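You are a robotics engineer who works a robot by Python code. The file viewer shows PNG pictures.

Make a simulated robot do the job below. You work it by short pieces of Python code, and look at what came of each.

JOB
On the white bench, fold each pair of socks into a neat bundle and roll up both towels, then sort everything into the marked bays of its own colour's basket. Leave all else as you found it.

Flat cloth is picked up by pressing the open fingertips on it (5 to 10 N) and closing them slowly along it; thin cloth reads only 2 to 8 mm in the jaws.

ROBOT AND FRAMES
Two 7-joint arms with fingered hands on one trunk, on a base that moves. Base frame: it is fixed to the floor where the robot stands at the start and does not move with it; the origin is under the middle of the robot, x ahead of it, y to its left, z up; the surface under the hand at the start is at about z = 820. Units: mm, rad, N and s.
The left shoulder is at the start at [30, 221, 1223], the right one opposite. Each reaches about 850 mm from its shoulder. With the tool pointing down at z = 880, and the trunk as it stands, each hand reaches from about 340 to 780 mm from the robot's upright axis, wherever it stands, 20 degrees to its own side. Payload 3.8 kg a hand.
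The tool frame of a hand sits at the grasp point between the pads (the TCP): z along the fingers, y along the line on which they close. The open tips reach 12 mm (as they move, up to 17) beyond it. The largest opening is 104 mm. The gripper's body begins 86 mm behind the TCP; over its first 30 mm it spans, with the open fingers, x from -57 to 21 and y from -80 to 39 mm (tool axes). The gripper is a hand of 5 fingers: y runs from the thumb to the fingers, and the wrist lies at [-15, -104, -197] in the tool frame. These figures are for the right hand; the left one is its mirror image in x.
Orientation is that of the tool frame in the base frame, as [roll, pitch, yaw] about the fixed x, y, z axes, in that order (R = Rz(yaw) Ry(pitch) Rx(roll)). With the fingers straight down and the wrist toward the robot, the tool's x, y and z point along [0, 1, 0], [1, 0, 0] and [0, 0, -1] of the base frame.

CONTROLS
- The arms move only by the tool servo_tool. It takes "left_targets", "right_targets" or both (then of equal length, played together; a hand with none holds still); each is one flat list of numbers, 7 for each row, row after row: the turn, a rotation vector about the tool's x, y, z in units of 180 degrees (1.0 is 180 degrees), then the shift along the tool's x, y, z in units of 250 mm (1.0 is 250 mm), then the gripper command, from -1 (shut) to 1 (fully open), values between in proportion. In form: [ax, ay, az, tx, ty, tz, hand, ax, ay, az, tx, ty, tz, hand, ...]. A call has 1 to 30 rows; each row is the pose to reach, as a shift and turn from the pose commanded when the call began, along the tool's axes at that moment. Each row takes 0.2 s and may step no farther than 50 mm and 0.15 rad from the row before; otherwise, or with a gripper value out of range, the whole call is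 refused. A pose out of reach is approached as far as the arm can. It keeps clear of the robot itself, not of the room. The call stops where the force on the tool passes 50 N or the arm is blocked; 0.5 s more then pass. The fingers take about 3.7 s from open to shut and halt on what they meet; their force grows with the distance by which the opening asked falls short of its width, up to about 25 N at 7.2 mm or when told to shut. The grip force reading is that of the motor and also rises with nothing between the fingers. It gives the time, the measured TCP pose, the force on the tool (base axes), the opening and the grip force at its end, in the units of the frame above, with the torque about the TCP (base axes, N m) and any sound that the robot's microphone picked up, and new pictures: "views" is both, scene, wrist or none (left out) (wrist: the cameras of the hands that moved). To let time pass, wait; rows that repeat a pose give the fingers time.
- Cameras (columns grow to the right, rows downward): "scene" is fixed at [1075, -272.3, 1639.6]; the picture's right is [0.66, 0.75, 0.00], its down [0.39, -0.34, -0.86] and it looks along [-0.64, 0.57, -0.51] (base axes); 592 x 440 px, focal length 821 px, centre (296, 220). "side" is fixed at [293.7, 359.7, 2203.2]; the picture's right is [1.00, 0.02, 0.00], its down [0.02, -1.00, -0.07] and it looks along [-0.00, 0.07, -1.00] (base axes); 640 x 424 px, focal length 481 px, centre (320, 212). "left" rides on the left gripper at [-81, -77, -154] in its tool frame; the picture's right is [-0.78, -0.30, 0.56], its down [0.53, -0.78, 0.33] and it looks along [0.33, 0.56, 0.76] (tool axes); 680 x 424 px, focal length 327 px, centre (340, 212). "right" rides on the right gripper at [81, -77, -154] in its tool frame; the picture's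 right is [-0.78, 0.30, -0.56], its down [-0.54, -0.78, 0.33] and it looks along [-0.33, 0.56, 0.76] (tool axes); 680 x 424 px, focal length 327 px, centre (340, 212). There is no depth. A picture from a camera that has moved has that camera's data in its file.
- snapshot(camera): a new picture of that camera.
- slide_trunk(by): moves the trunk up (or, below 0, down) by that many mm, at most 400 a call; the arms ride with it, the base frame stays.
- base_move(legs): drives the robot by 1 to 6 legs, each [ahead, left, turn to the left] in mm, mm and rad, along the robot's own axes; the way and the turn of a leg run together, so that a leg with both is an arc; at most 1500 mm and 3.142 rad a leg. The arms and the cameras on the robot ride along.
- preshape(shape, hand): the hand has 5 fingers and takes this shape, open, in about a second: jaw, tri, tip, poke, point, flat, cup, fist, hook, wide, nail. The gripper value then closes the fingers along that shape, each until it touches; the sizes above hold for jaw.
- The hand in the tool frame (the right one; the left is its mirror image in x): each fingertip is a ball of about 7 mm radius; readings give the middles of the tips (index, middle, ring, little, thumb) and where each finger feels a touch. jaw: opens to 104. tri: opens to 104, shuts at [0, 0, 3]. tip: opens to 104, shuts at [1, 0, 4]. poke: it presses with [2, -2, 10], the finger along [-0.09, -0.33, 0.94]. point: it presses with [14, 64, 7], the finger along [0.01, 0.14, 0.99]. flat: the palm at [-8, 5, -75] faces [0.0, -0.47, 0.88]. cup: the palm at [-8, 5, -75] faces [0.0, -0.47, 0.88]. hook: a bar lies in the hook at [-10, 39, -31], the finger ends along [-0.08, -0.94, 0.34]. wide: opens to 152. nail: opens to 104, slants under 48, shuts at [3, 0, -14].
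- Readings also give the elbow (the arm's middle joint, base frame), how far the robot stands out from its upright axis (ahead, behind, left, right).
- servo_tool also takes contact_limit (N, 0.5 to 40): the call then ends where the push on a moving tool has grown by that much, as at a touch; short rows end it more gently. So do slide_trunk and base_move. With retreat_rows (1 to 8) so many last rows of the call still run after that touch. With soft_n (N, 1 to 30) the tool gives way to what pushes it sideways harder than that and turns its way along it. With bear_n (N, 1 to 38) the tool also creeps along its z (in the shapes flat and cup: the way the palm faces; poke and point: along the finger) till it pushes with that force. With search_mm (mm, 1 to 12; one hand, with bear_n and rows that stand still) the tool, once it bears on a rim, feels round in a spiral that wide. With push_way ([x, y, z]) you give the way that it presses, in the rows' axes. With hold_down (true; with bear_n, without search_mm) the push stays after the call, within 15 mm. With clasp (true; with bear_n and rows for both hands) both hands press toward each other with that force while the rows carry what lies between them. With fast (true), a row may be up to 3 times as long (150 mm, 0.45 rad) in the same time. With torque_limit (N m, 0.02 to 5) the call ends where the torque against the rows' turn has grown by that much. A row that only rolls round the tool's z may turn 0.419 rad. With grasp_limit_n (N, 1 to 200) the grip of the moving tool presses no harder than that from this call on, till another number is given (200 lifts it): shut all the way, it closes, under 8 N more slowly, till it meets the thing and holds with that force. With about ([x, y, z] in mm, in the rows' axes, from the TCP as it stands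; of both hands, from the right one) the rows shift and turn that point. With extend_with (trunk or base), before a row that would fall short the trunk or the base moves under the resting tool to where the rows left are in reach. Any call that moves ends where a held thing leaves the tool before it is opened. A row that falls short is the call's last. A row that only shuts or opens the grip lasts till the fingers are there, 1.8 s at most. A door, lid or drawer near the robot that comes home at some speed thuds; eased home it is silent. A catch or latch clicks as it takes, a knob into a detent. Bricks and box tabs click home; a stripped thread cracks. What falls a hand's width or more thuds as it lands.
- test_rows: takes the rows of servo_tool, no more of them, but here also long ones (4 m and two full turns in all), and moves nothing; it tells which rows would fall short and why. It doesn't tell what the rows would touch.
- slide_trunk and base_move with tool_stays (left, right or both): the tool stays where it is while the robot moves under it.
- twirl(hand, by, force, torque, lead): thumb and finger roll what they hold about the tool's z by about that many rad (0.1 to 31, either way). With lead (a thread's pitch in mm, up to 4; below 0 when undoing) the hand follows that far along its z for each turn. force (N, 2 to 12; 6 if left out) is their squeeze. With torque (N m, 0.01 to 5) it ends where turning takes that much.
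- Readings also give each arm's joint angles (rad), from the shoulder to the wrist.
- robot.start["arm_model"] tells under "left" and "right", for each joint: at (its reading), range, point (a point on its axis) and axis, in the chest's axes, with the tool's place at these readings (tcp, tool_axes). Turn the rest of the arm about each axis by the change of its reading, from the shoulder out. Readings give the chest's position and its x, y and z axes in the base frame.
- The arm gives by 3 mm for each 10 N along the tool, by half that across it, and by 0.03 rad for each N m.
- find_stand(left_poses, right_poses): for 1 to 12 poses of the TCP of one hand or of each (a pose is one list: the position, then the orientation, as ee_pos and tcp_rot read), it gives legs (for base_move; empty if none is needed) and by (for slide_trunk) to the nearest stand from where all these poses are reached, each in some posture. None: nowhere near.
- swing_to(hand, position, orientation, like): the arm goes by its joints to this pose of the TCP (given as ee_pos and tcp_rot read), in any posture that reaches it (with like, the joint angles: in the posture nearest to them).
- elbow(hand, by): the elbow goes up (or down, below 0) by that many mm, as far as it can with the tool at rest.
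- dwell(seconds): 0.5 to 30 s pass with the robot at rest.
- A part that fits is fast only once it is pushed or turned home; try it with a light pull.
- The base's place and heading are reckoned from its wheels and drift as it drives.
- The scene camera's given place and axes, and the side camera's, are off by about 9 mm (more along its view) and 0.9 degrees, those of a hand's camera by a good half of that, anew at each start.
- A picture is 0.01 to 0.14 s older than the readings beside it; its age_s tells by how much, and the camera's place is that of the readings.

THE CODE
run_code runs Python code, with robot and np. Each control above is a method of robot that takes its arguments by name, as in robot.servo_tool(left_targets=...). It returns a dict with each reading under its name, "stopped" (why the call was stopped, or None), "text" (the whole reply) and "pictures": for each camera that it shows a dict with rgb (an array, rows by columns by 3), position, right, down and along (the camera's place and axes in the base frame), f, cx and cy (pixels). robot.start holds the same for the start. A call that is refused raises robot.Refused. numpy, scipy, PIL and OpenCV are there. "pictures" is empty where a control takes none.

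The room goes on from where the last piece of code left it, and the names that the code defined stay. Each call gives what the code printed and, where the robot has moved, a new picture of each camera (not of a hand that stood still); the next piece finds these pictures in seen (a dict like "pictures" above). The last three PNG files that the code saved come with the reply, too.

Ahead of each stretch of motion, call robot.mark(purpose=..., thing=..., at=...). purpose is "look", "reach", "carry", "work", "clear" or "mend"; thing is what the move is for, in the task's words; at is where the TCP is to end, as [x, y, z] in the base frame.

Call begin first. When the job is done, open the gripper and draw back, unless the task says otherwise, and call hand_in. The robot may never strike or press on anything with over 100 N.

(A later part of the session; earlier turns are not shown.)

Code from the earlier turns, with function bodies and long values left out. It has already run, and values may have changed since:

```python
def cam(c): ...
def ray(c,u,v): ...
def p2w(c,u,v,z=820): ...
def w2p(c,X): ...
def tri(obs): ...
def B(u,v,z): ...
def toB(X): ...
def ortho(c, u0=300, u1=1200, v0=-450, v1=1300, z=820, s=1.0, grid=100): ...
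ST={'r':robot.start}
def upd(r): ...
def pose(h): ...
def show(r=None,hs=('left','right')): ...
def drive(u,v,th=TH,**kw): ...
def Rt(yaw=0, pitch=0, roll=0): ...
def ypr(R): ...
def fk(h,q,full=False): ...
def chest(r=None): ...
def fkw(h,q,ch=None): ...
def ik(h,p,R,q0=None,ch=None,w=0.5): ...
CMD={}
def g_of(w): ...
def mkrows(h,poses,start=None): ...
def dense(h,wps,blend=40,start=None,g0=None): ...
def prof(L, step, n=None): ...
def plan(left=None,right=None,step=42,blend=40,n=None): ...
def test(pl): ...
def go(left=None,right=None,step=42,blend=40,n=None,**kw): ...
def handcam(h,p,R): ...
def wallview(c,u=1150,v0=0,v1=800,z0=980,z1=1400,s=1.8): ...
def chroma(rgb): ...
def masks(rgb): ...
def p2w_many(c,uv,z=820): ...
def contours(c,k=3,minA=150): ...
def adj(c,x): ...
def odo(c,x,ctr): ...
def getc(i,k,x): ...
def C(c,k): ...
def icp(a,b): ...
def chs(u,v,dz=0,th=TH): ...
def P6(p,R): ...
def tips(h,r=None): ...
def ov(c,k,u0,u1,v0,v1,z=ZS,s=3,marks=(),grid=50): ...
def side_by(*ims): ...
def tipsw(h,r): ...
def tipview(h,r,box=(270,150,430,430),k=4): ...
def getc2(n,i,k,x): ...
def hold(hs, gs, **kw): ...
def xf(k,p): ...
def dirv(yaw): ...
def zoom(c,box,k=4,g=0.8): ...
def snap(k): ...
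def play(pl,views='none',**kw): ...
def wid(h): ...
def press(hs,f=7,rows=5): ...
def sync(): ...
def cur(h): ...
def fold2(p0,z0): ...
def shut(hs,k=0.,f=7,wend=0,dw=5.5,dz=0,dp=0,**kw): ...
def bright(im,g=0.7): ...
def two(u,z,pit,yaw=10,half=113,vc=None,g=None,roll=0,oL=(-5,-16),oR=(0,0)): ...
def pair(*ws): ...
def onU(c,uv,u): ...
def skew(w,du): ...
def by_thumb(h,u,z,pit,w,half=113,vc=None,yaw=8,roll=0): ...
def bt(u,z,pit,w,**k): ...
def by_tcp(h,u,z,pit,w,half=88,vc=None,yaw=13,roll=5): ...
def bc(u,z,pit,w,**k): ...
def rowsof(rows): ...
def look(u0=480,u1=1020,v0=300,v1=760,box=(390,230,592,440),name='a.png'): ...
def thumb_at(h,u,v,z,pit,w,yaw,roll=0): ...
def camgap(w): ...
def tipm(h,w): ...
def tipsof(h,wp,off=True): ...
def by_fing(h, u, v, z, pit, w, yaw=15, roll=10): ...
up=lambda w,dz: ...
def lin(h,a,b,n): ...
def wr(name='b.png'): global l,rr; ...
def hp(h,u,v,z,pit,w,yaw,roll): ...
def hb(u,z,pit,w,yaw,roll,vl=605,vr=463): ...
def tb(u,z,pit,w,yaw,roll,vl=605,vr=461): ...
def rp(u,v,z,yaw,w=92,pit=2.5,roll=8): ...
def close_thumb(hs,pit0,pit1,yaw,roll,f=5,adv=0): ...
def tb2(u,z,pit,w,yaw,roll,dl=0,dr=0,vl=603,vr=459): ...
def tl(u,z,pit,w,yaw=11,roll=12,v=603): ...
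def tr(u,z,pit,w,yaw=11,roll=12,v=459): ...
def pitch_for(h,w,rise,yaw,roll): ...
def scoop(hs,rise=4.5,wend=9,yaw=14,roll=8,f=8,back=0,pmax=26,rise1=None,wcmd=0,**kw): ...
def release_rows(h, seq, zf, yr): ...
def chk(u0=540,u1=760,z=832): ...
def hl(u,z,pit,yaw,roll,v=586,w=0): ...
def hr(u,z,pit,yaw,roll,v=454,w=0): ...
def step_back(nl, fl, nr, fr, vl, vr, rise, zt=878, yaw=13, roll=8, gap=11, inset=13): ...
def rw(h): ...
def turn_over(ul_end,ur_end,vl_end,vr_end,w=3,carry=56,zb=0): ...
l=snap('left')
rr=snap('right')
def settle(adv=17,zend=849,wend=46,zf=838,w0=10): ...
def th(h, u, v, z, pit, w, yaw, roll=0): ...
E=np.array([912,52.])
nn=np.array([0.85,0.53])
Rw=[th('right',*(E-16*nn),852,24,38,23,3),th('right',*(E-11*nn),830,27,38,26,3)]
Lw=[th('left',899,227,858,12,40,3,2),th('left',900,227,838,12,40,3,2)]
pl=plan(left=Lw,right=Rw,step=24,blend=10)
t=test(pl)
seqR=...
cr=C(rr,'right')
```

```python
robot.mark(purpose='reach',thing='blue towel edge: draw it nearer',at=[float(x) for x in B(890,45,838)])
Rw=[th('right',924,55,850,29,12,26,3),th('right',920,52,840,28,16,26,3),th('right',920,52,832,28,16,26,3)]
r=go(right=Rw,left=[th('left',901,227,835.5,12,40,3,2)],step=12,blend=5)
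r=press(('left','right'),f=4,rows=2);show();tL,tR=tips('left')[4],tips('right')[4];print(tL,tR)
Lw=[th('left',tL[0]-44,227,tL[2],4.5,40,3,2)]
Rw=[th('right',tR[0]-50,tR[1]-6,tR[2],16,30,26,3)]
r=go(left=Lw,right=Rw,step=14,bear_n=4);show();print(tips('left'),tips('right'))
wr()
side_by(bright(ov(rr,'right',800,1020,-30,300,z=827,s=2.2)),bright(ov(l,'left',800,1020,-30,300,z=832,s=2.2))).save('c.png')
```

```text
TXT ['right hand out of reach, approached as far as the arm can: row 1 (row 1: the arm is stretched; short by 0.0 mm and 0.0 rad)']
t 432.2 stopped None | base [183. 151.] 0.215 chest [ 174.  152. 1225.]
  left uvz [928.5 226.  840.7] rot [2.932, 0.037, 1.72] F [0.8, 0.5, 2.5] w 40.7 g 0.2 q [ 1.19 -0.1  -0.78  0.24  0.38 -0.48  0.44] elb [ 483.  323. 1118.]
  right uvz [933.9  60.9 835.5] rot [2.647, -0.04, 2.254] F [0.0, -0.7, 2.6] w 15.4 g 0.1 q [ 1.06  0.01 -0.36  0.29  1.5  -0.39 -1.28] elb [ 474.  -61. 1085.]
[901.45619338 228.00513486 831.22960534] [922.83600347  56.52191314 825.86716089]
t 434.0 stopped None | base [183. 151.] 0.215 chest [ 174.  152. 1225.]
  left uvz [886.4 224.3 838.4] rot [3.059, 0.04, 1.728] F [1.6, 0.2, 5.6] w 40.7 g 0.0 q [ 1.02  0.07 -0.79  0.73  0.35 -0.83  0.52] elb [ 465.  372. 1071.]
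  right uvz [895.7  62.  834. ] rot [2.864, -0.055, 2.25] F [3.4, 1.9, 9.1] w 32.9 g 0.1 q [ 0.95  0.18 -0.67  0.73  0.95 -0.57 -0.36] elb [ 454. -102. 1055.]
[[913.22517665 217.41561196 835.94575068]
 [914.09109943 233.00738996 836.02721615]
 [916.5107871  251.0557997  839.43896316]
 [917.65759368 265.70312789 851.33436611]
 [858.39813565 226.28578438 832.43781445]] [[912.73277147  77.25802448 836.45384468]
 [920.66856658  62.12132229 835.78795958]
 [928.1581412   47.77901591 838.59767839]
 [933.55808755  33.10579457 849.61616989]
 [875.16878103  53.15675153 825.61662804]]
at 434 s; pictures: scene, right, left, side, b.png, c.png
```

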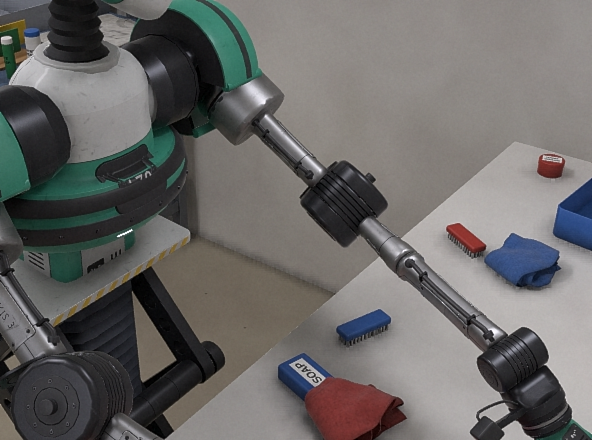

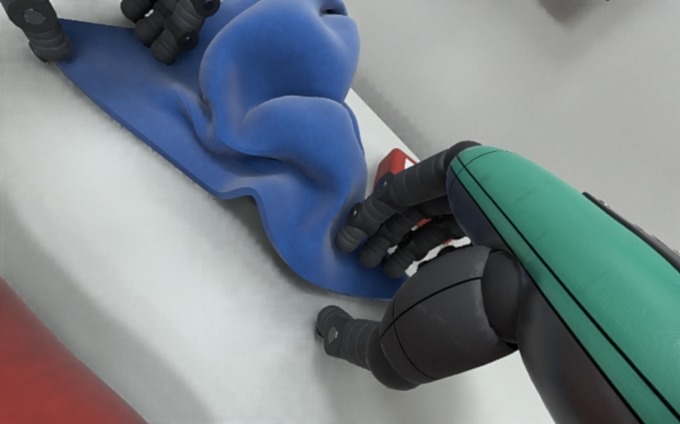

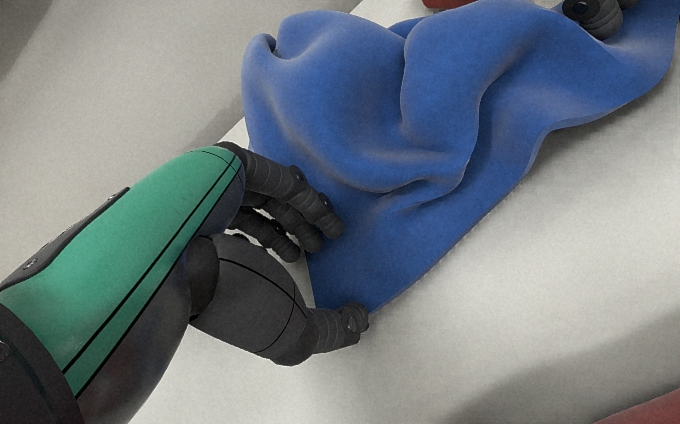

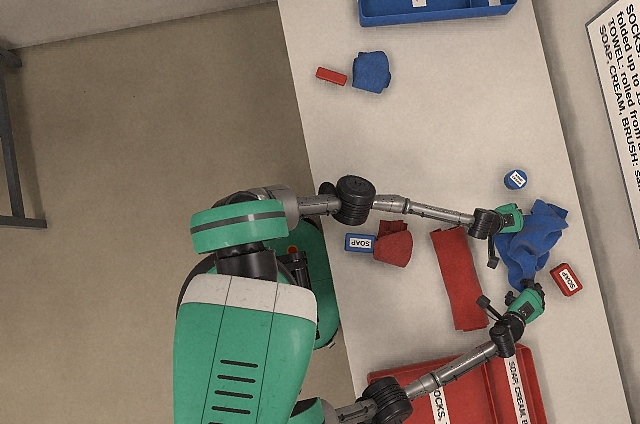

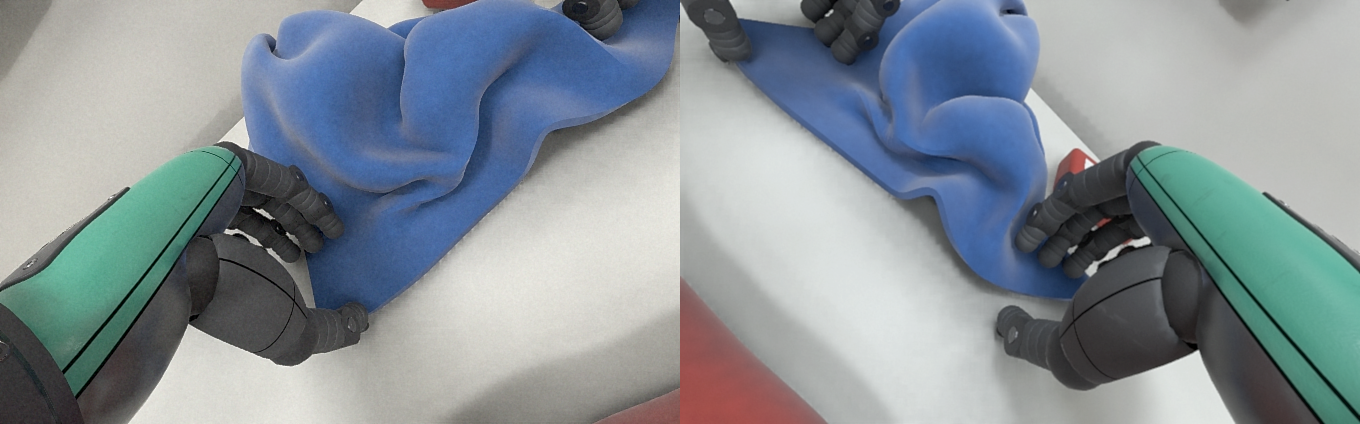

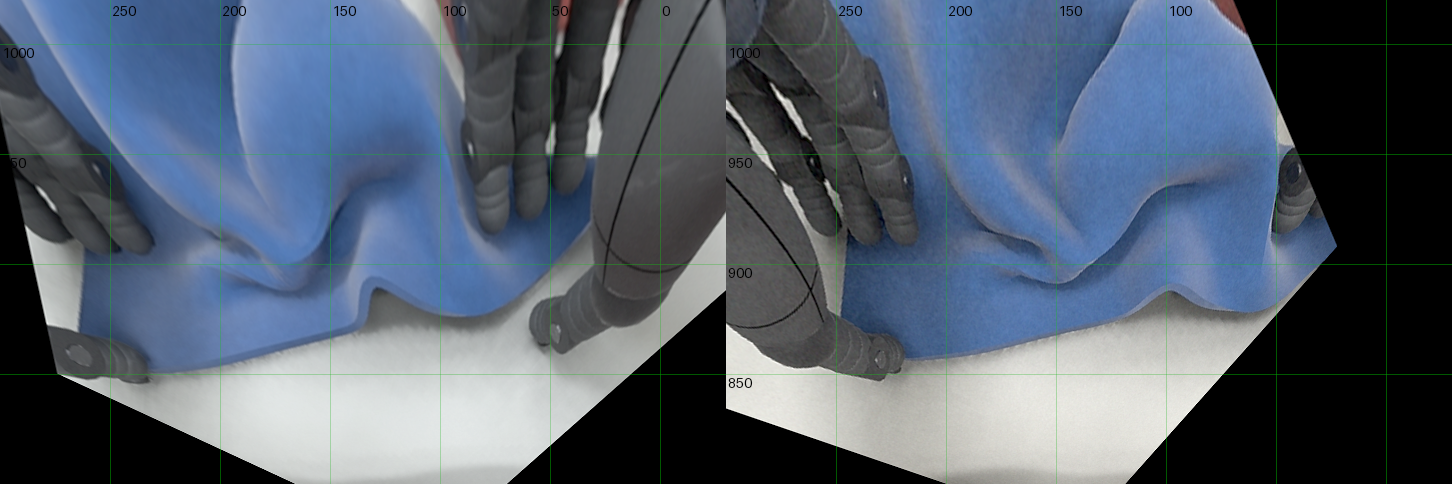

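```python
t=tips('left')[4]
r=play({'left':[th('left',t[0],t[1],t[2],p,41,3,2) for p in (3.2,2.2,2.2)]},bear_n=8.5);print(tips('left')[:,2])
r=shut(('left',),k=0.2,f=8.5,dp=3);show(hs=('left',));print(tips('left'))
CMD.pop('right',None)
Rw=[th('right',876,49,850,15,36,28,3),th('right',888,18,850,10,40,32,3)]
r=go(right=Rw,step=18,blend=8);show();print(tips('right'))
wr()
side_by(bright(ov(rr,'right',800,1020,-30,300,z=827,s=2.2)),bright(ov(snap('side'),'side',800,1020,-30,300,z=828,s=2.2))).save('c.png')
```

```text
[833.38365626 833.46266964 836.80772098 848.67561473 833.24137048]
t 437.5 stopped None | base [183. 151.] 0.215 chest [ 172.  152. 1225.]
  left uvz [889.7 224.8 836. ] rot [3.047, 0.04, 1.731] F [-0.1, 0.5, 10.1] w 9.9 g 24.7 q [ 1.03  0.05 -0.79  0.68  0.35 -0.79  0.52] elb [ 466.  368. 1073.]
[[903.31537894 217.76972402 833.25409636]
 [900.32360314 235.44803415 833.09091365]
 [897.78785226 252.55345399 834.20202996]
 [900.00560888 267.61798235 847.80870262]
 [887.18201217 221.92232194 836.79816279]]
t 439.8 stopped None | base [183. 151.] 0.215 chest [ 173.  152. 1225.]
  left uvz [890.3 224.4 836. ] rot [3.047, 0.04, 1.729] F [-0.9, -0.5, 10.2] w 8.1 g 25.3 q [ 1.03  0.05 -0.79  0.69  0.35 -0.8   0.52] elb [ 466.  369. 1073.]
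  right uvz [907.9  31.5 852.2] rot [2.965, -0.048, 2.352] F [0.0, 0.4, -0.1] w 39.1 g 0.1 q [ 1.28  0.04 -0.82  0.11  1.49 -0.67 -0.91] elb [ 496.  -57. 1138.]
[[927.45991655  51.15556617 853.45399636]
 [936.70198509  36.44310365 852.48569085]
 [944.92152239  22.95201729 856.13395008]
 [952.66128319   9.93586631 866.9064111 ]
 [884.28283381  17.13816527 844.44256125]]
at 440 s; pictures: scene, right, left, side, b.png, c.png
```

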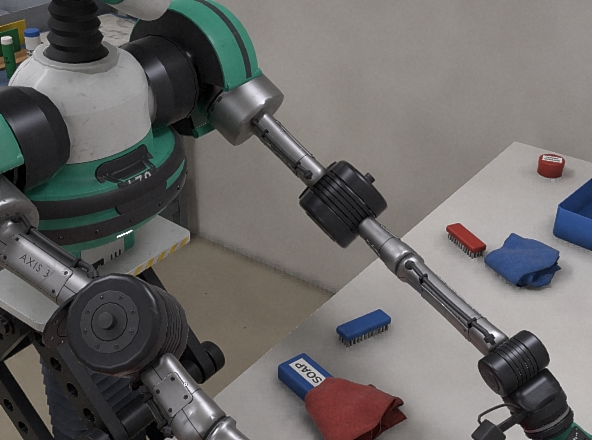

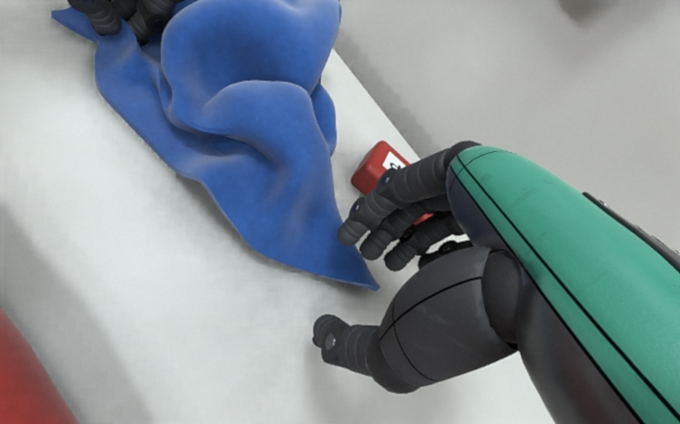

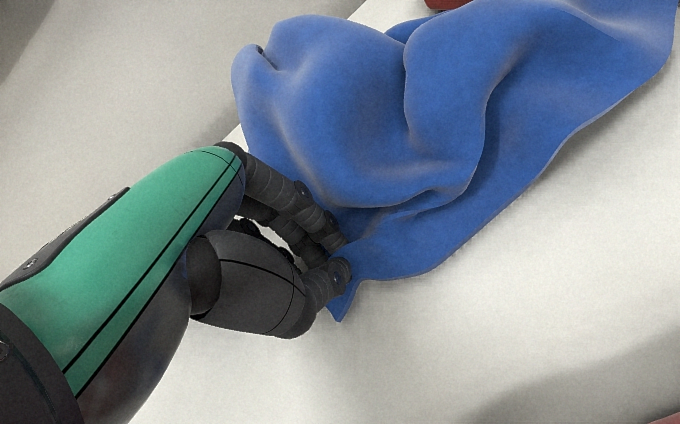

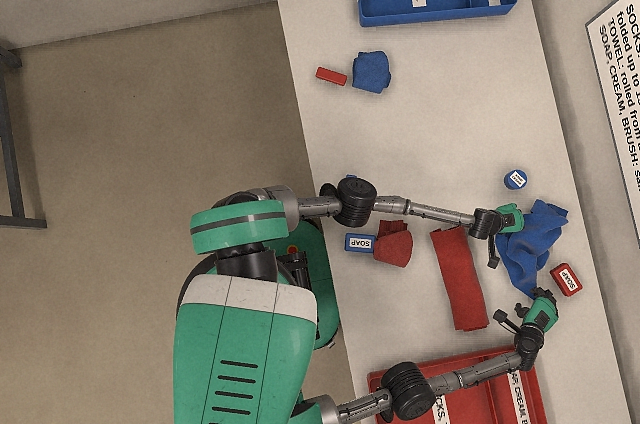

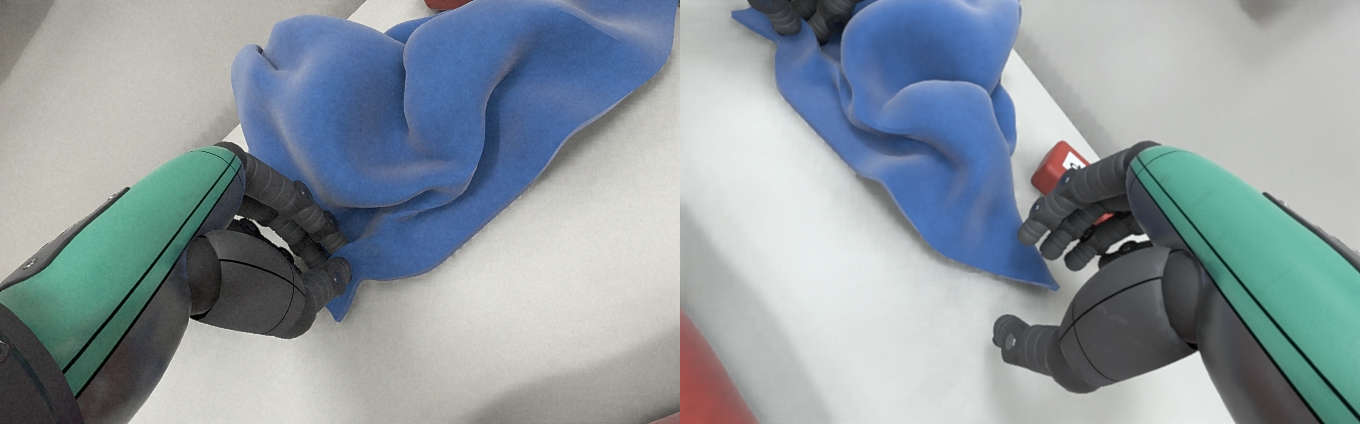

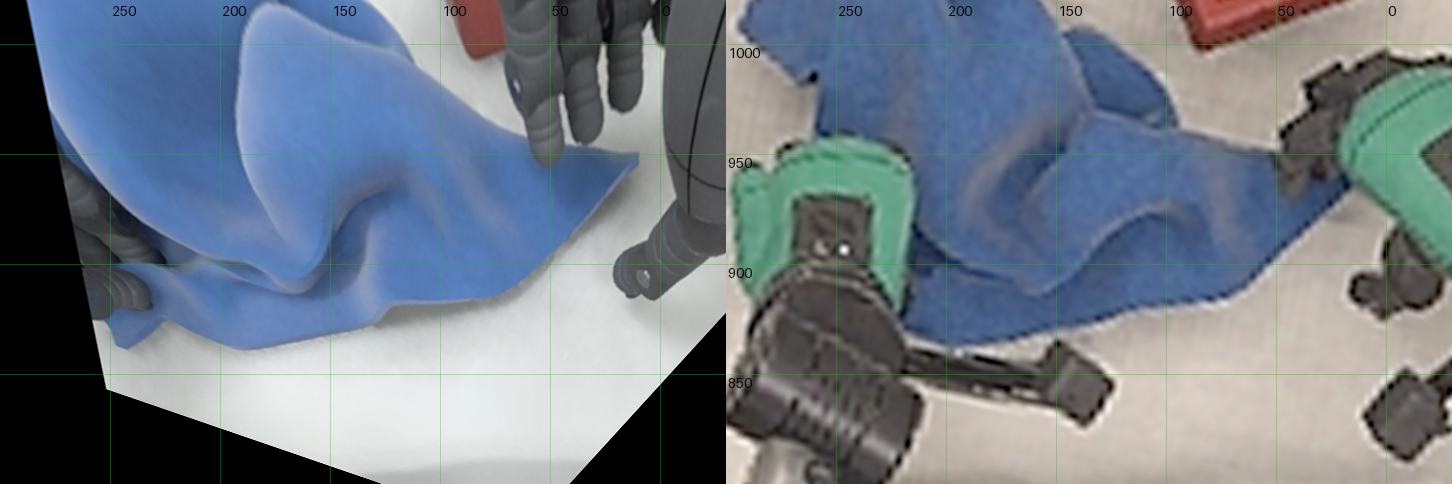

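```python
show()
sd=snap('side');sc=snap('scene')
side_by(bright(ov(sd,'side',780,1140,-80,420,z=828,s=2.2))).save('a.png')
wr()
zoom(sc,(0,0,592,440),2).save('c.png')
```

```text
t 439.8 stopped None | base [183. 151.] 0.215 chest [ 173.  152. 1225.]
  left uvz [890.3 224.4 836. ] rot [3.047, 0.04, 1.729] F [-0.9, -0.5, 10.2] w 8.1 g 25.3 q [ 1.03  0.05 -0.79  0.69  0.35 -0.8   0.52] elb [ 466.  369. 1073.]
  right uvz [907.9  31.5 852.2] rot [2.965, -0.048, 2.352] F [0.0, 0.4, -0.1] w 39.1 g 0.1 q [ 1.28  0.04 -0.82  0.11  1.49 -0.67 -0.91] elb [ 496.  -57. 1138.]
at 440 s; pictures: a.png, b.png, c.png
```

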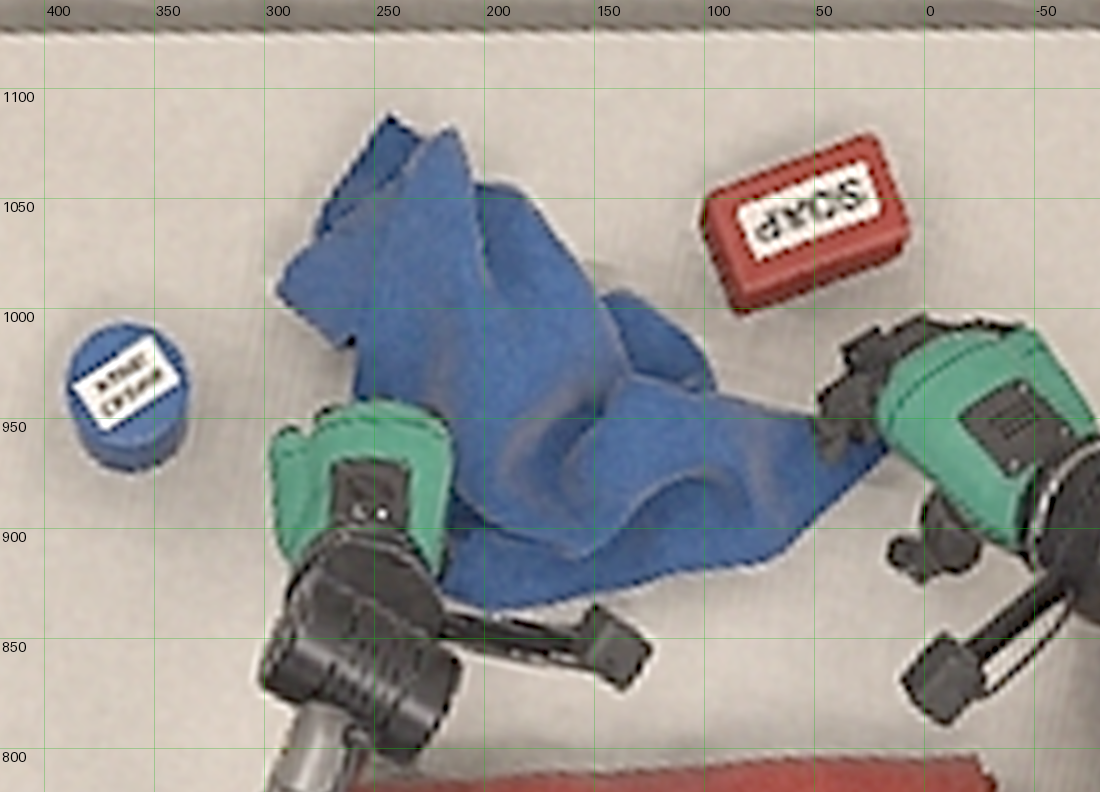

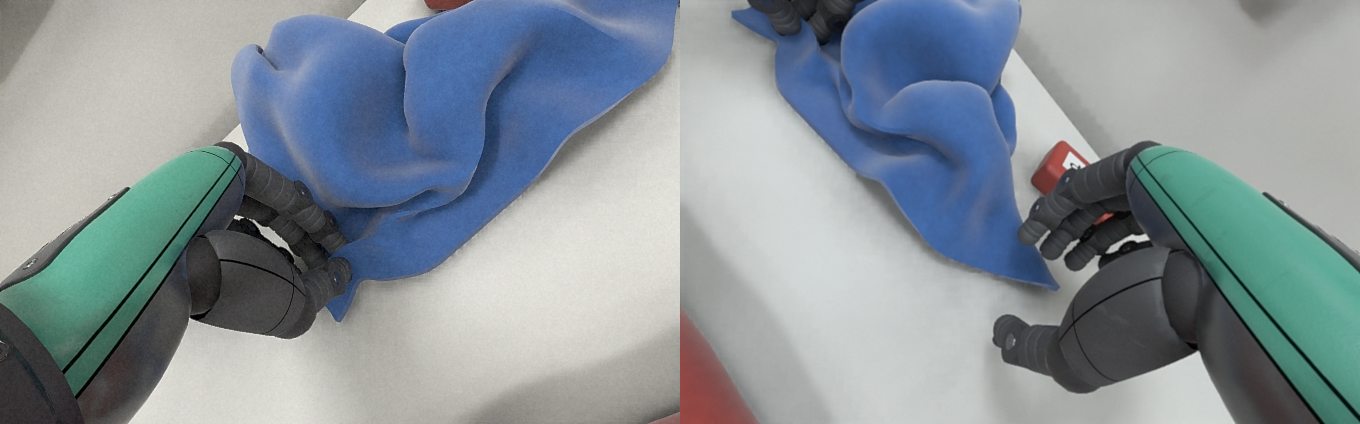

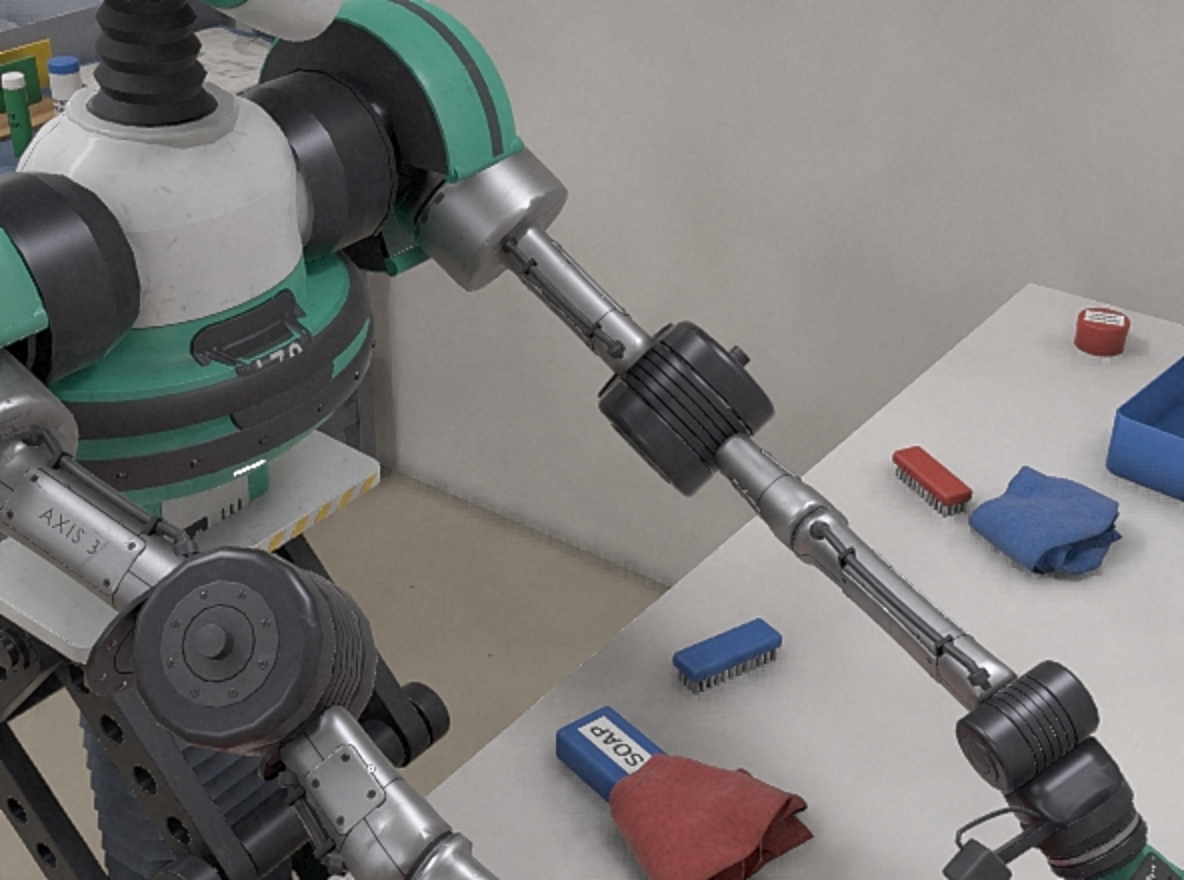

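```python
print(np.round(tips('right')),np.round(tips('left')))
for dz in (0,-100,-150,-200):
    for (u,v,pit,yaw,w) in ((925,36,3,22,44),(920,34,3,30,44),(915,32,3,32,50),(910,30,3,32,56)):
        p,R,g=hr(u,829,pit,yaw,3,v,w)
        q,e=ik('right',p,R,ch=chs(183,151,dz,0.215))
        print(dz,(u,v,pit,yaw,w),np.round(q,2),round(e,1))
t=test({'right':[hr(920,835,3,30,3,34,44)]})
print(t['text'])
rr=snap('right')
bright(ov(rr,'right',850,1010,-40,140,z=826,s=5,grid=20)).save('a.png')
```

```text
[[927.  51. 853.]
 [937.  36. 852.]
 [945.  23. 856.]
 [953.  10. 867.]
 [884.  17. 844.]] [[904. 218. 833.]
 [901. 235. 833.]
 [898. 252. 834.]
 [899. 266. 847.]
 [888. 223. 837.]]
0 (925, 36, 3, 22, 44) [ 1.25  0.02 -0.93  0.19  1.2  -0.59 -0.41] 20.1
0 (920, 34, 3, 30, 44) [ 1.24  0.04 -0.88  0.19  1.3  -0.64 -0.65] 22.8
0 (915, 32, 3, 32, 50) [ 1.24  0.04 -0.87  0.19  1.33 -0.66 -0.71] 20.9
0 (910, 30, 3, 32, 56) [ 1.24  0.05 -0.87  0.19  1.33 -0.68 -0.71] 17.2
-100 (925, 36, 3, 22, 44) [ 1.42  0.03 -1.03  0.19  1.28 -0.79 -0.35] 1.0
-100 (920, 34, 3, 30, 44) [ 1.41  0.05 -0.96  0.19  1.34 -0.84 -0.56] 4.2
-100 (915, 32, 3, 32, 50) [ 1.41  0.05 -0.94  0.19  1.35 -0.87 -0.62] 2.4
-100 (910, 30, 3, 32, 56) [ 1.37  0.12 -0.96  0.33  1.33 -0.89 -0.53] 0.0
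-150 (925, 36, 3, 22, 44) [ 1.43  0.14 -1.03  0.44  1.19 -0.91 -0.18] 0.0
-150 (920, 34, 3, 30, 44) [ 1.47  0.08 -0.98  0.27  1.32 -0.94 -0.48] 0.0
-150 (915, 32, 3, 32, 50) [ 1.44  0.14 -0.97  0.38  1.31 -0.96 -0.47] 0.0
-150 (910, 30, 3, 32, 56) [ 1.4   0.2  -0.98  0.51  1.29 -0.98 -0.4 ] 0.0
-200 (925, 36, 3, 22, 44) [ 1.5   0.16 -1.02  0.49  1.18 -1.   -0.14] 0.0
-200 (920, 34, 3, 30, 44) [ 1.52  0.13 -0.99  0.38  1.29 -1.02 -0.39] 0.0
-200 (915, 32, 3, 32, 50) [ 1.5   0.17 -0.98  0.45  1.3  -1.05 -0.4 ] 0.0
-200 (910, 30, 3, 32, 56) [ 1.47  0.22 -0.98  0.55  1.28 -1.06 -0.35] 0.0
TEST 1 rows: right hand would fall short: row 1 (row 1: the arm is stretched; short by 22.0 mm and 0.122 rad; the last pose is in reach with the trunk moved by -150.0 mm; with extend_with the robot looks for a place from which the rows are in reach)
right fingertips at the last pose, as now bent (base frame): [[911.0, 248.0, 831.0], [923.0, 235.0, 830.0], [933.0, 223.0, 833.0], [945.0, 213.0, 844.0], [874.0, 207.0, 829.0]]
right hand would fall short: row 1 (row 1: the arm is stretched; short by 22.0 mm and 0.122 rad; the last pose is in reach with the trunk moved by -150.0 mm; with extend_with the robot looks for a place from which the rows are in reach)
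right fingertips at the last pose, as now bent (base frame): [[911.0, 248.0, 831.0], [923.0, 235.0, 830.0], [933.0, 223.0, 833.0], [945.0, 213.0, 844.0], [874.0, 207.0, 829.0]]
at 440 s; pictures: scene, side, a.png
```

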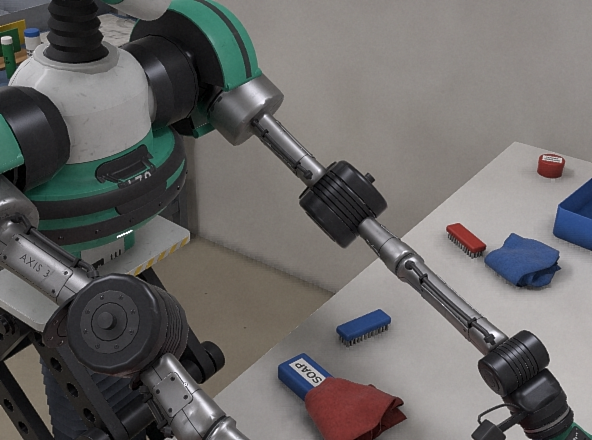

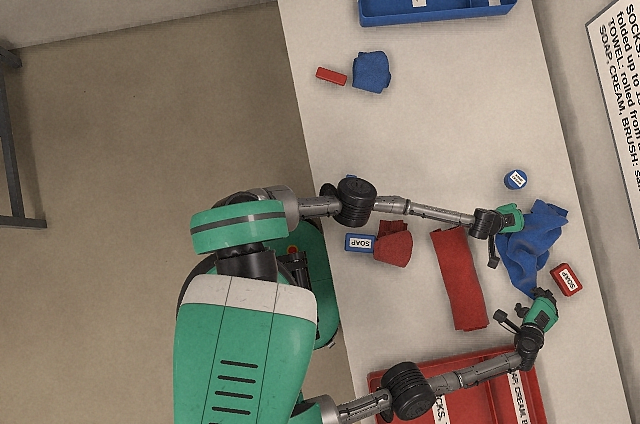

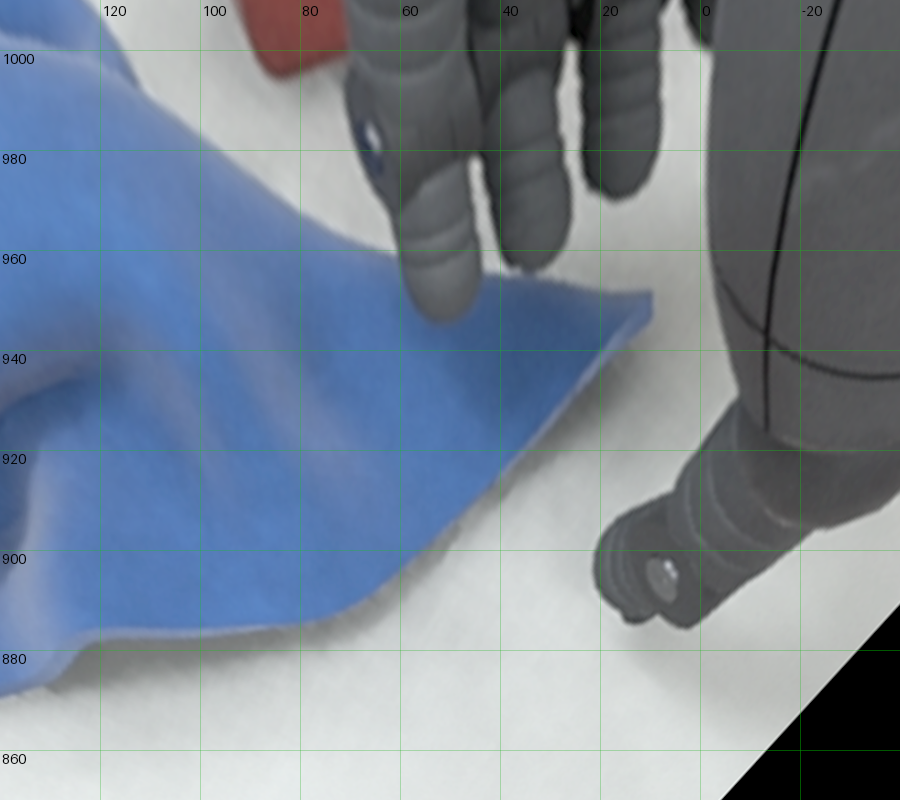

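```python
print(ST['r']['text'][-1500:])
pL,RL=pose('left')
for (bu,bv,dth) in ((183,151,0),(183,151,5),(183,151,8),(185,120,7),(185,100,8),(185,80,8),(185,60,9),(185,80,11),(185,40,11)):
    ch=chs(bu,bv,0,0.215+np.radians(dth))
    q,e=ik('left',pL,RL,ch=ch)
    p,R,g=hr(922,829,3,22,3,38,44)
    q2,e2=ik('right',p,R,ch=ch)
    print((bu,bv,dth),'L',np.round(q,2),round(e,1),'R',np.round(q2,2),round(e2,1))
```

```text
clock: 439.8
left_ee_pos: [824.0, 405.1, 836.0]
left_tcp_rot: [3.047, 0.04, 1.729]
left_force: [-0.9, -0.5, 10.2]
left_wrist_torque: [0.01, -0.08, -0.01]
left_grip_width: 8.1
left_grasp_force: 25.3
left_shape: jaw
left_fingertips: [[-5.1, 14.0, 4.3], [11.3, 9.8, 3.4], [28.4, 6.3, 1.2], [41.8, 8.0, -12.4], [-1.4, -2.4, -0.9]]
left_joint angles: [1.033, 0.052, -0.787, 0.688, 0.346, -0.798, 0.518]
left_elbow: [379.1, 457.9, 1073.0]
right_ee_pos: [881.4, 220.1, 852.2]
right_tcp_rot: [2.965, -0.048, 2.352]
right_force: [0.0, 0.4, -0.1]
right_wrist_torque: [-0.03, -0.02, -0.04]
right_grip_width: 39.1
right_grasp_force: 0.1
right_shape: jaw
right_fingertips: [[6.0, 26.8, 3.8], [-11.4, 26.6, 3.9], [-27.0, 27.0, -0.5], [-41.6, 28.5, -11.9], [0.3, -28.6, 2.8]]
right_joint angles: [1.279, 0.037, -0.819, 0.112, 1.491, -0.67, -0.911]
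right_elbow: [497.1, 48.0, 1138.0]
right joints allow a turn about the tool's z of: [0.0, 0.0]
trunk travel left (down, up): [-296.0, 160.0]
robot x, y, heading: [147.5, 186.1, 0.215]
stands out: [790.0, 380.0, 330.0, 350.0]
chest position: [137.9, 184.3, 1224.7]
chest axes: [[0.9749, 0.2119, -0.0678], [-0.2123, 0.9772, 0.0002], [0.0663, 0.0142, 0.9977]]
(183, 151, 0) L [ 1.03  0.05 -0.79  0.69  0.35 -0.79  0.52] 0.0 R [ 1.24  0.01 -0.91  0.19  1.18 -0.59 -0.41] 17.9
(183, 151, 5) L [ 1.18 -0.18 -0.77  0.29  0.4  -0.63  0.38] 0.0 R [ 1.25  0.11 -0.94  0.19  1.26 -0.63 -0.42] 3.4
(183, 151, 8) L [ 1.25 -0.24 -1.14  0.19  0.74 -0.55  0.41] 8.4 R [ 1.29  0.1  -0.94  0.04  1.37 -0.64 -0.55] 3.8
(185, 120, 7) L [ 1.19 -0.17 -0.75  0.28  0.45 -0.62  0.29] 0.0 R [ 1.29  0.03 -0.97  0.04  1.33 -0.61 -0.46] 0.4
(185, 100, 8) L [ 1.22 -0.18 -0.74  0.2   0.52 -0.58  0.2 ] 0.4 R [ 1.29  0.02 -0.99  0.04  1.31 -0.6  -0.41] 1.4
(185, 80, 8) L [ 1.17 -0.1  -0.72  0.33  0.51 -0.63  0.19] 0.0 R [ 1.27  0.02 -1.03  0.13  1.25 -0.6  -0.29] 0.0
(185, 60, 9) L [ 1.23 -0.13 -0.8   0.19  0.68 -0.57  0.09] 0.8 R [ 1.27  0.01 -1.05  0.13  1.22 -0.59 -0.23] 0.0
(185, 80, 11) L [ 1.24 -0.18 -0.95  0.19  0.74 -0.54  0.17] 7.9 R [ 1.29  0.04 -1.01  0.04  1.31 -0.61 -0.36] 7.6
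(185, 40, 11) L [ 1.24 -0.12 -0.91  0.19  0.81 -0.55  0.05] 6.3 R [ 1.29 -0.03 -1.05  0.04  1.25 -0.57 -0.25] 1.3
at 440 s; pictures: none, as the robot has not moved
```

```python
sc=snap('scene');c=C(sc,'scene')
def onv(px,py,v):
    p,d=ray(c,px,py);P=toB(p);D=toB(d);return np.round(P+D*(v-P[1])/D[1])
for nm,(px,py) in dict(knee=(212,358),plateL=(189,233),plate2=(140,272),low=(130,420),torso=(185,170)).items():
    print(nm,[onv(px,py,v).tolist() for v in (151,200,250,300)])
zoom(sc,(0,150,330,440),4,0.6).save('a.png')
print([k for k in robot.start.keys()])
print(robot.start['text'][-900:])
```

```text
knee [[405.0, 151.0, 921.0], [360.0, 200.0, 864.0], [313.0, 250.0, 807.0], [267.0, 300.0, 750.0]]
plateL [[377.0, 151.0, 1106.0], [329.0, 200.0, 1064.0], [281.0, 250.0, 1021.0], [232.0, 300.0, 979.0]]
plate2 [[281.0, 151.0, 1008.0], [226.0, 200.0, 959.0], [169.0, 250.0, 908.0], [113.0, 300.0, 858.0]]
low [[223.0, 151.0, 702.0], [163.0, 200.0, 629.0], [103.0, 250.0, 554.0], [42.0, 300.0, 479.0]]
torso [[377.0, 151.0, 1193.0], [329.0, 200.0, 1158.0], [280.0, 250.0, 1122.0], [232.0, 300.0, 1087.0]]
['stopped', 'text', 'clock', 'left_ee_pos', 'left_tcp_rot', 'left_force', 'left_wrist_torque', 'left_grip_width', 'left_grasp_force', 'left_shape', 'left_fingertips', 'left_joint angles', 'left_elbow', 'right_ee_pos', 'right_tcp_rot', 'right_force', 'right_wrist_torque', 'right_grip_width', 'right_grasp_force', 'right_shape', 'right_fingertips', 'right_joint angles', 'right_elbow', 'trunk travel left (down, up)', 'robot x, y, heading', 'stands out', 'chest position', 'chest axes', 'pictures', 'arm_model']
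aw
left_fingertips: [[-5.9, 58.6, 3.5], [11.1, 58.4, 4.1], [28.1, 60.2, -0.1], [43.4, 56.6, -19.4], [0.3, -58.9, 1.8]]
left_joint angles: [-0.7, 0.913, 1.641, 1.592, 1.484, -1.765, -0.653]
left_elbow: [-79.0, 470.0, 1112.8]
right_ee_pos: [360.6, 39.6, 990.3]
right_tcp_rot: [3.138, 0.003, 1.578]
right_force: [0.0, 0.0, 0.0]
right_wrist_torque: [0.0, 0.0, 0.0]
right_grip_width: 103.7
right_grasp_force: 0.0
right_shape: jaw
right_fingertips: [[5.7, 57.8, 3.0], [-10.0, 58.9, 3.3], [-29.0, 59.0, -0.2], [-42.3, 56.8, -19.2], [0.1, -59.1, 2.0]]
right_joint angles: [0.363, -0.096, -0.852, 2.201, -0.358, -2.004, 0.642]
right_elbow: [132.0, -171.2, 953.1]
trunk travel left (down, up): [-297.0, 159.0]
robot x, y, heading: [1.3, 3.4, 0.001]
stands out: [440.0, 320.0, 740.0, 300.0]
chest position: [-10.0, 0.3, 1225.6]
chest axes: [[0.9977, 0.0, -0.0684], [0.0, 1.0, -0.0002], [0.0684, 0.0002, 0.9977]]
at 440 s; pictures: a.png
```

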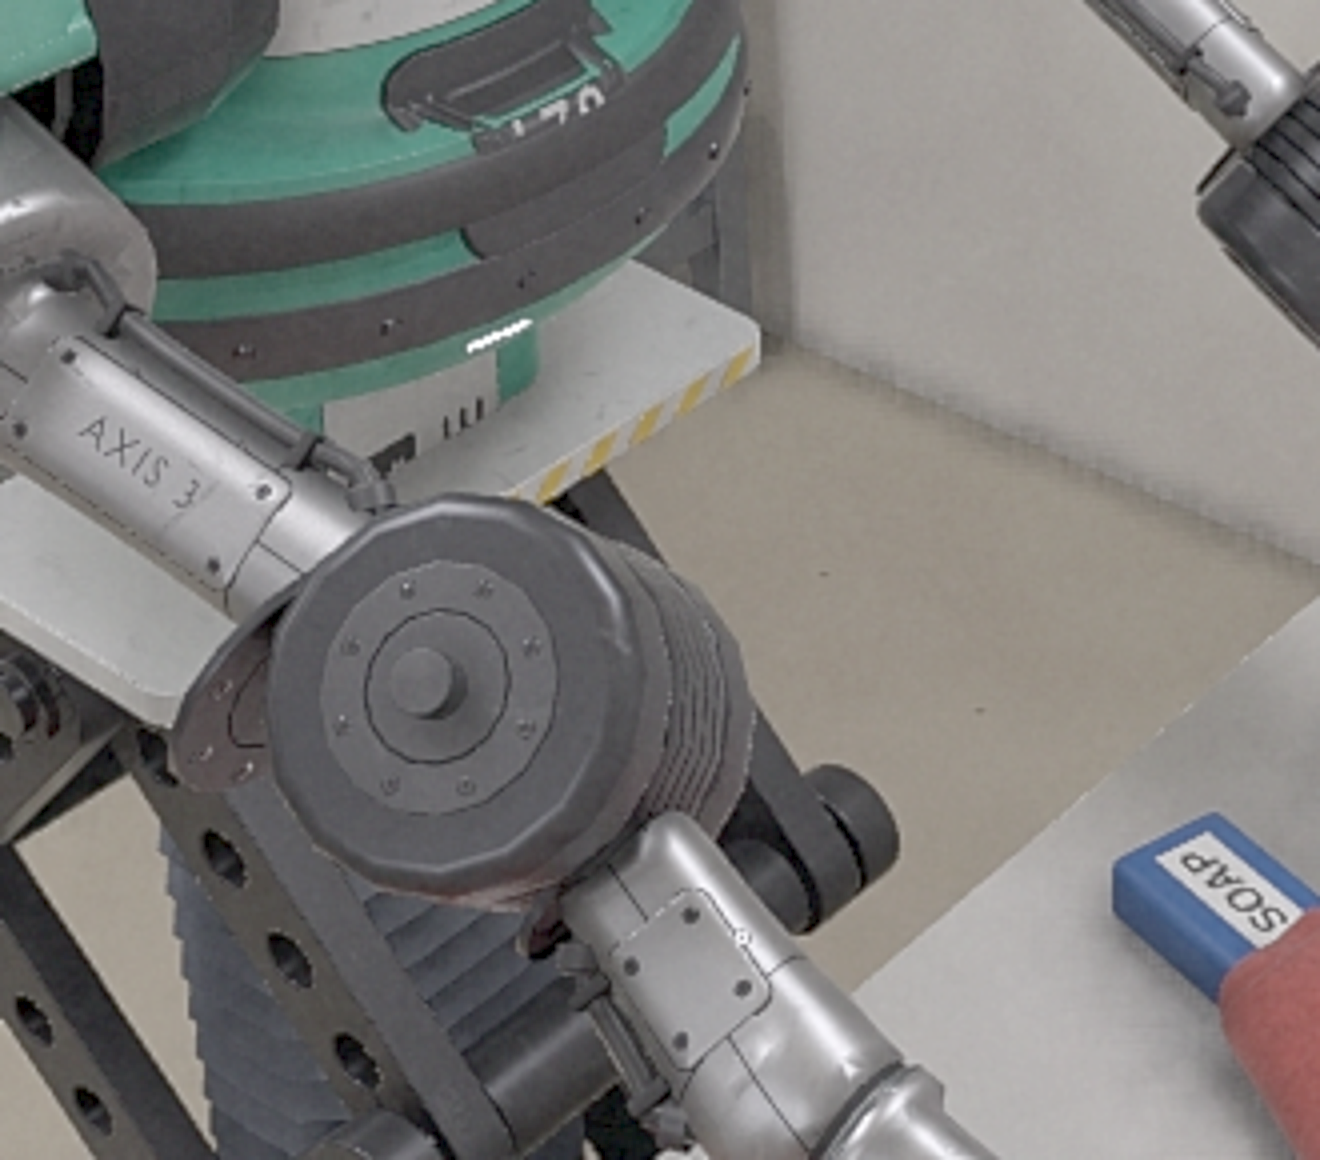

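```python
robot.mark(purpose='reach',thing='blue towel, right corner',at=B(922,39,829).tolist())
upd(robot.slide_trunk(by=-130,tool_stays='both'));sync();show()
print(ST['r']['chest axes'],ST['r']['stands out'])
p=pitch_for('right',30,3,25,4);print(p)
W=[th('right',898,28,838,p+1,32,27,4),th('right',901,30,830,p,30,25,4)]
pl=plan(right=W,step=14,blend=6);t=test(pl)
if 'every row' in t['text']:
    play(pl);show(hs=('right',));print(np.round(tips('right')))
wr()
bright(ov(rr,'right',850,1010,-40,140,z=826,s=5,grid=20)).save('a.png')
```

```text
t 440.2 stopped None | base [183. 151.] 0.215 chest [ 173.  151. 1225.]
  left uvz [890.3 224.3 836. ] rot [3.047, 0.04, 1.729] F [-1.0, -0.5, 10.5] w 8.1 g 24.7 q [ 1.03  0.05 -0.79  0.69  0.35 -0.8   0.52] elb [ 466.  369. 1073.]
  right uvz [907.8  31.5 851.9] rot [2.967, -0.05, 2.353] F [-0.1, 0.5, -0.1] w 39.1 g 0.0 q [ 1.28  0.04 -0.82  0.11  1.49 -0.67 -0.91] elb [ 496.  -57. 1138.]
[[0.9749, 0.2119, -0.0678], [-0.2124, 0.9772, 0.0002], [0.0663, 0.0142, 0.9977]] [790.0, 380.0, 330.0, 350.0]
6.387728658180944
TEST 5 rows: right hand would fall short: row 2, 3, 4, 5 (row 2: the arm is stretched; short by 7.0 mm and 0.035 rad; the last pose is in reach with the trunk moved by -150.0 mm; with extend_with the robot looks for a place from which the rows are in reach)
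right fingertips at the last pose, as now bent (base frame): [[912.0, 252.0, 833.0], [922.0, 239.0, 832.0], [931.0, 226.0, 835.0], [942.0, 213.0, 846.0], [872.0, 214.0, 828.0]]
at 440 s; pictures: scene, side, b.png, a.png
```

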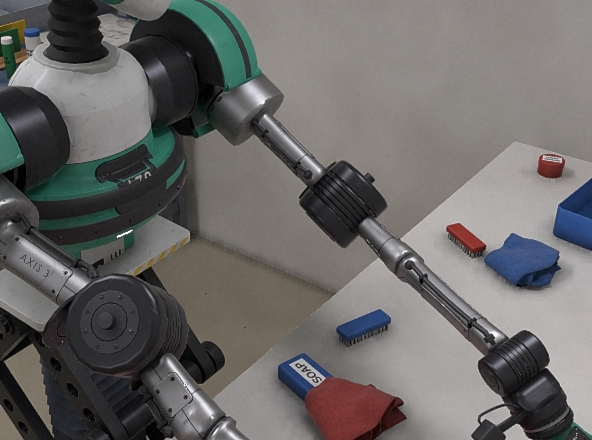

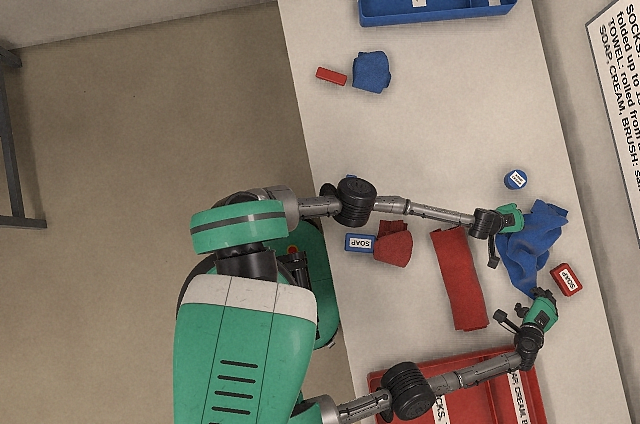

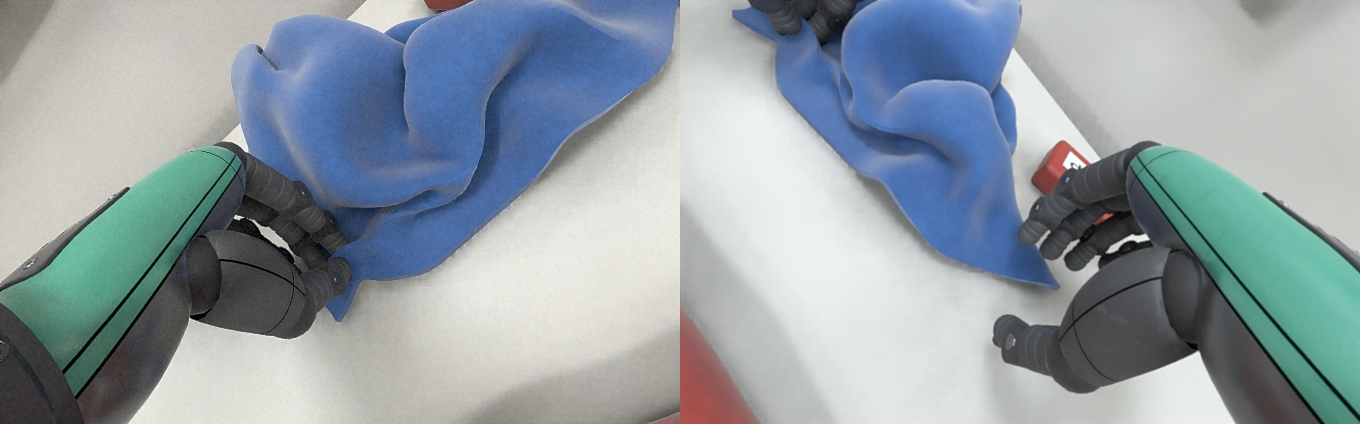

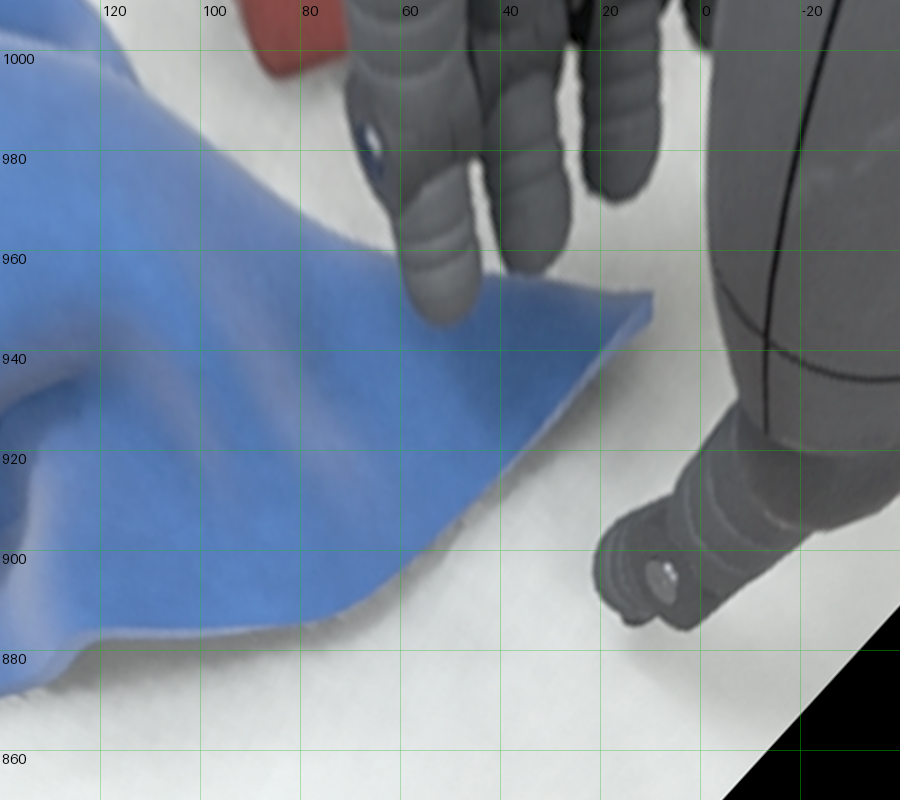

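```python
print(ST['r']['text'])
```

```text
clock: 440.2
left_ee_pos: [824.0, 405.0, 836.0]
left_tcp_rot: [3.047, 0.04, 1.729]
left_force: [-1.0, -0.5, 10.5]
left_wrist_torque: [0.05, -0.08, 0.03]
left_grip_width: 8.1
left_grasp_force: 24.7
left_shape: jaw
left_fingertips: [[-5.1, 14.0, 4.3], [11.3, 9.8, 3.4], [28.4, 6.3, 1.2], [41.8, 8.0, -12.4], [-1.4, -2.4, -0.9]]
left_joint angles: [1.033, 0.052, -0.787, 0.688, 0.347, -0.796, 0.518]
left_elbow: [379.1, 457.9, 1073.0]
right_ee_pos: [881.3, 220.1, 851.9]
right_tcp_rot: [2.967, -0.05, 2.353]
right_force: [-0.1, 0.5, -0.1]
right_wrist_torque: [-0.03, -0.03, -0.04]
right_grip_width: 39.1
right_grasp_force: 0.0
right_shape: jaw
right_fingertips: [[6.0, 26.8, 3.8], [-11.4, 26.6, 3.9], [-27.0, 27.0, -0.5], [-41.6, 28.5, -11.9], [0.3, -28.6, 2.8]]
right_joint angles: [1.279, 0.037, -0.819, 0.113, 1.489, -0.67, -0.911]
right_elbow: [497.1, 48.0, 1138.0]
right hand out of reach, approached as far as the arm can: row 1
trunk travel left (down, up): [-296.0, 160.0]
robot x, y, heading: [147.5, 186.1, 0.215]
stands out: [790.0, 380.0, 330.0, 350.0]
chest position: [137.9, 184.2, 1224.7]
chest axes: [[0.9749, 0.2119, -0.0678], [-0.2124, 0.9772, 0.0002], [0.0663, 0.0142, 0.9977]]
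at 440 s; pictures: none, as the robot has not moved
```

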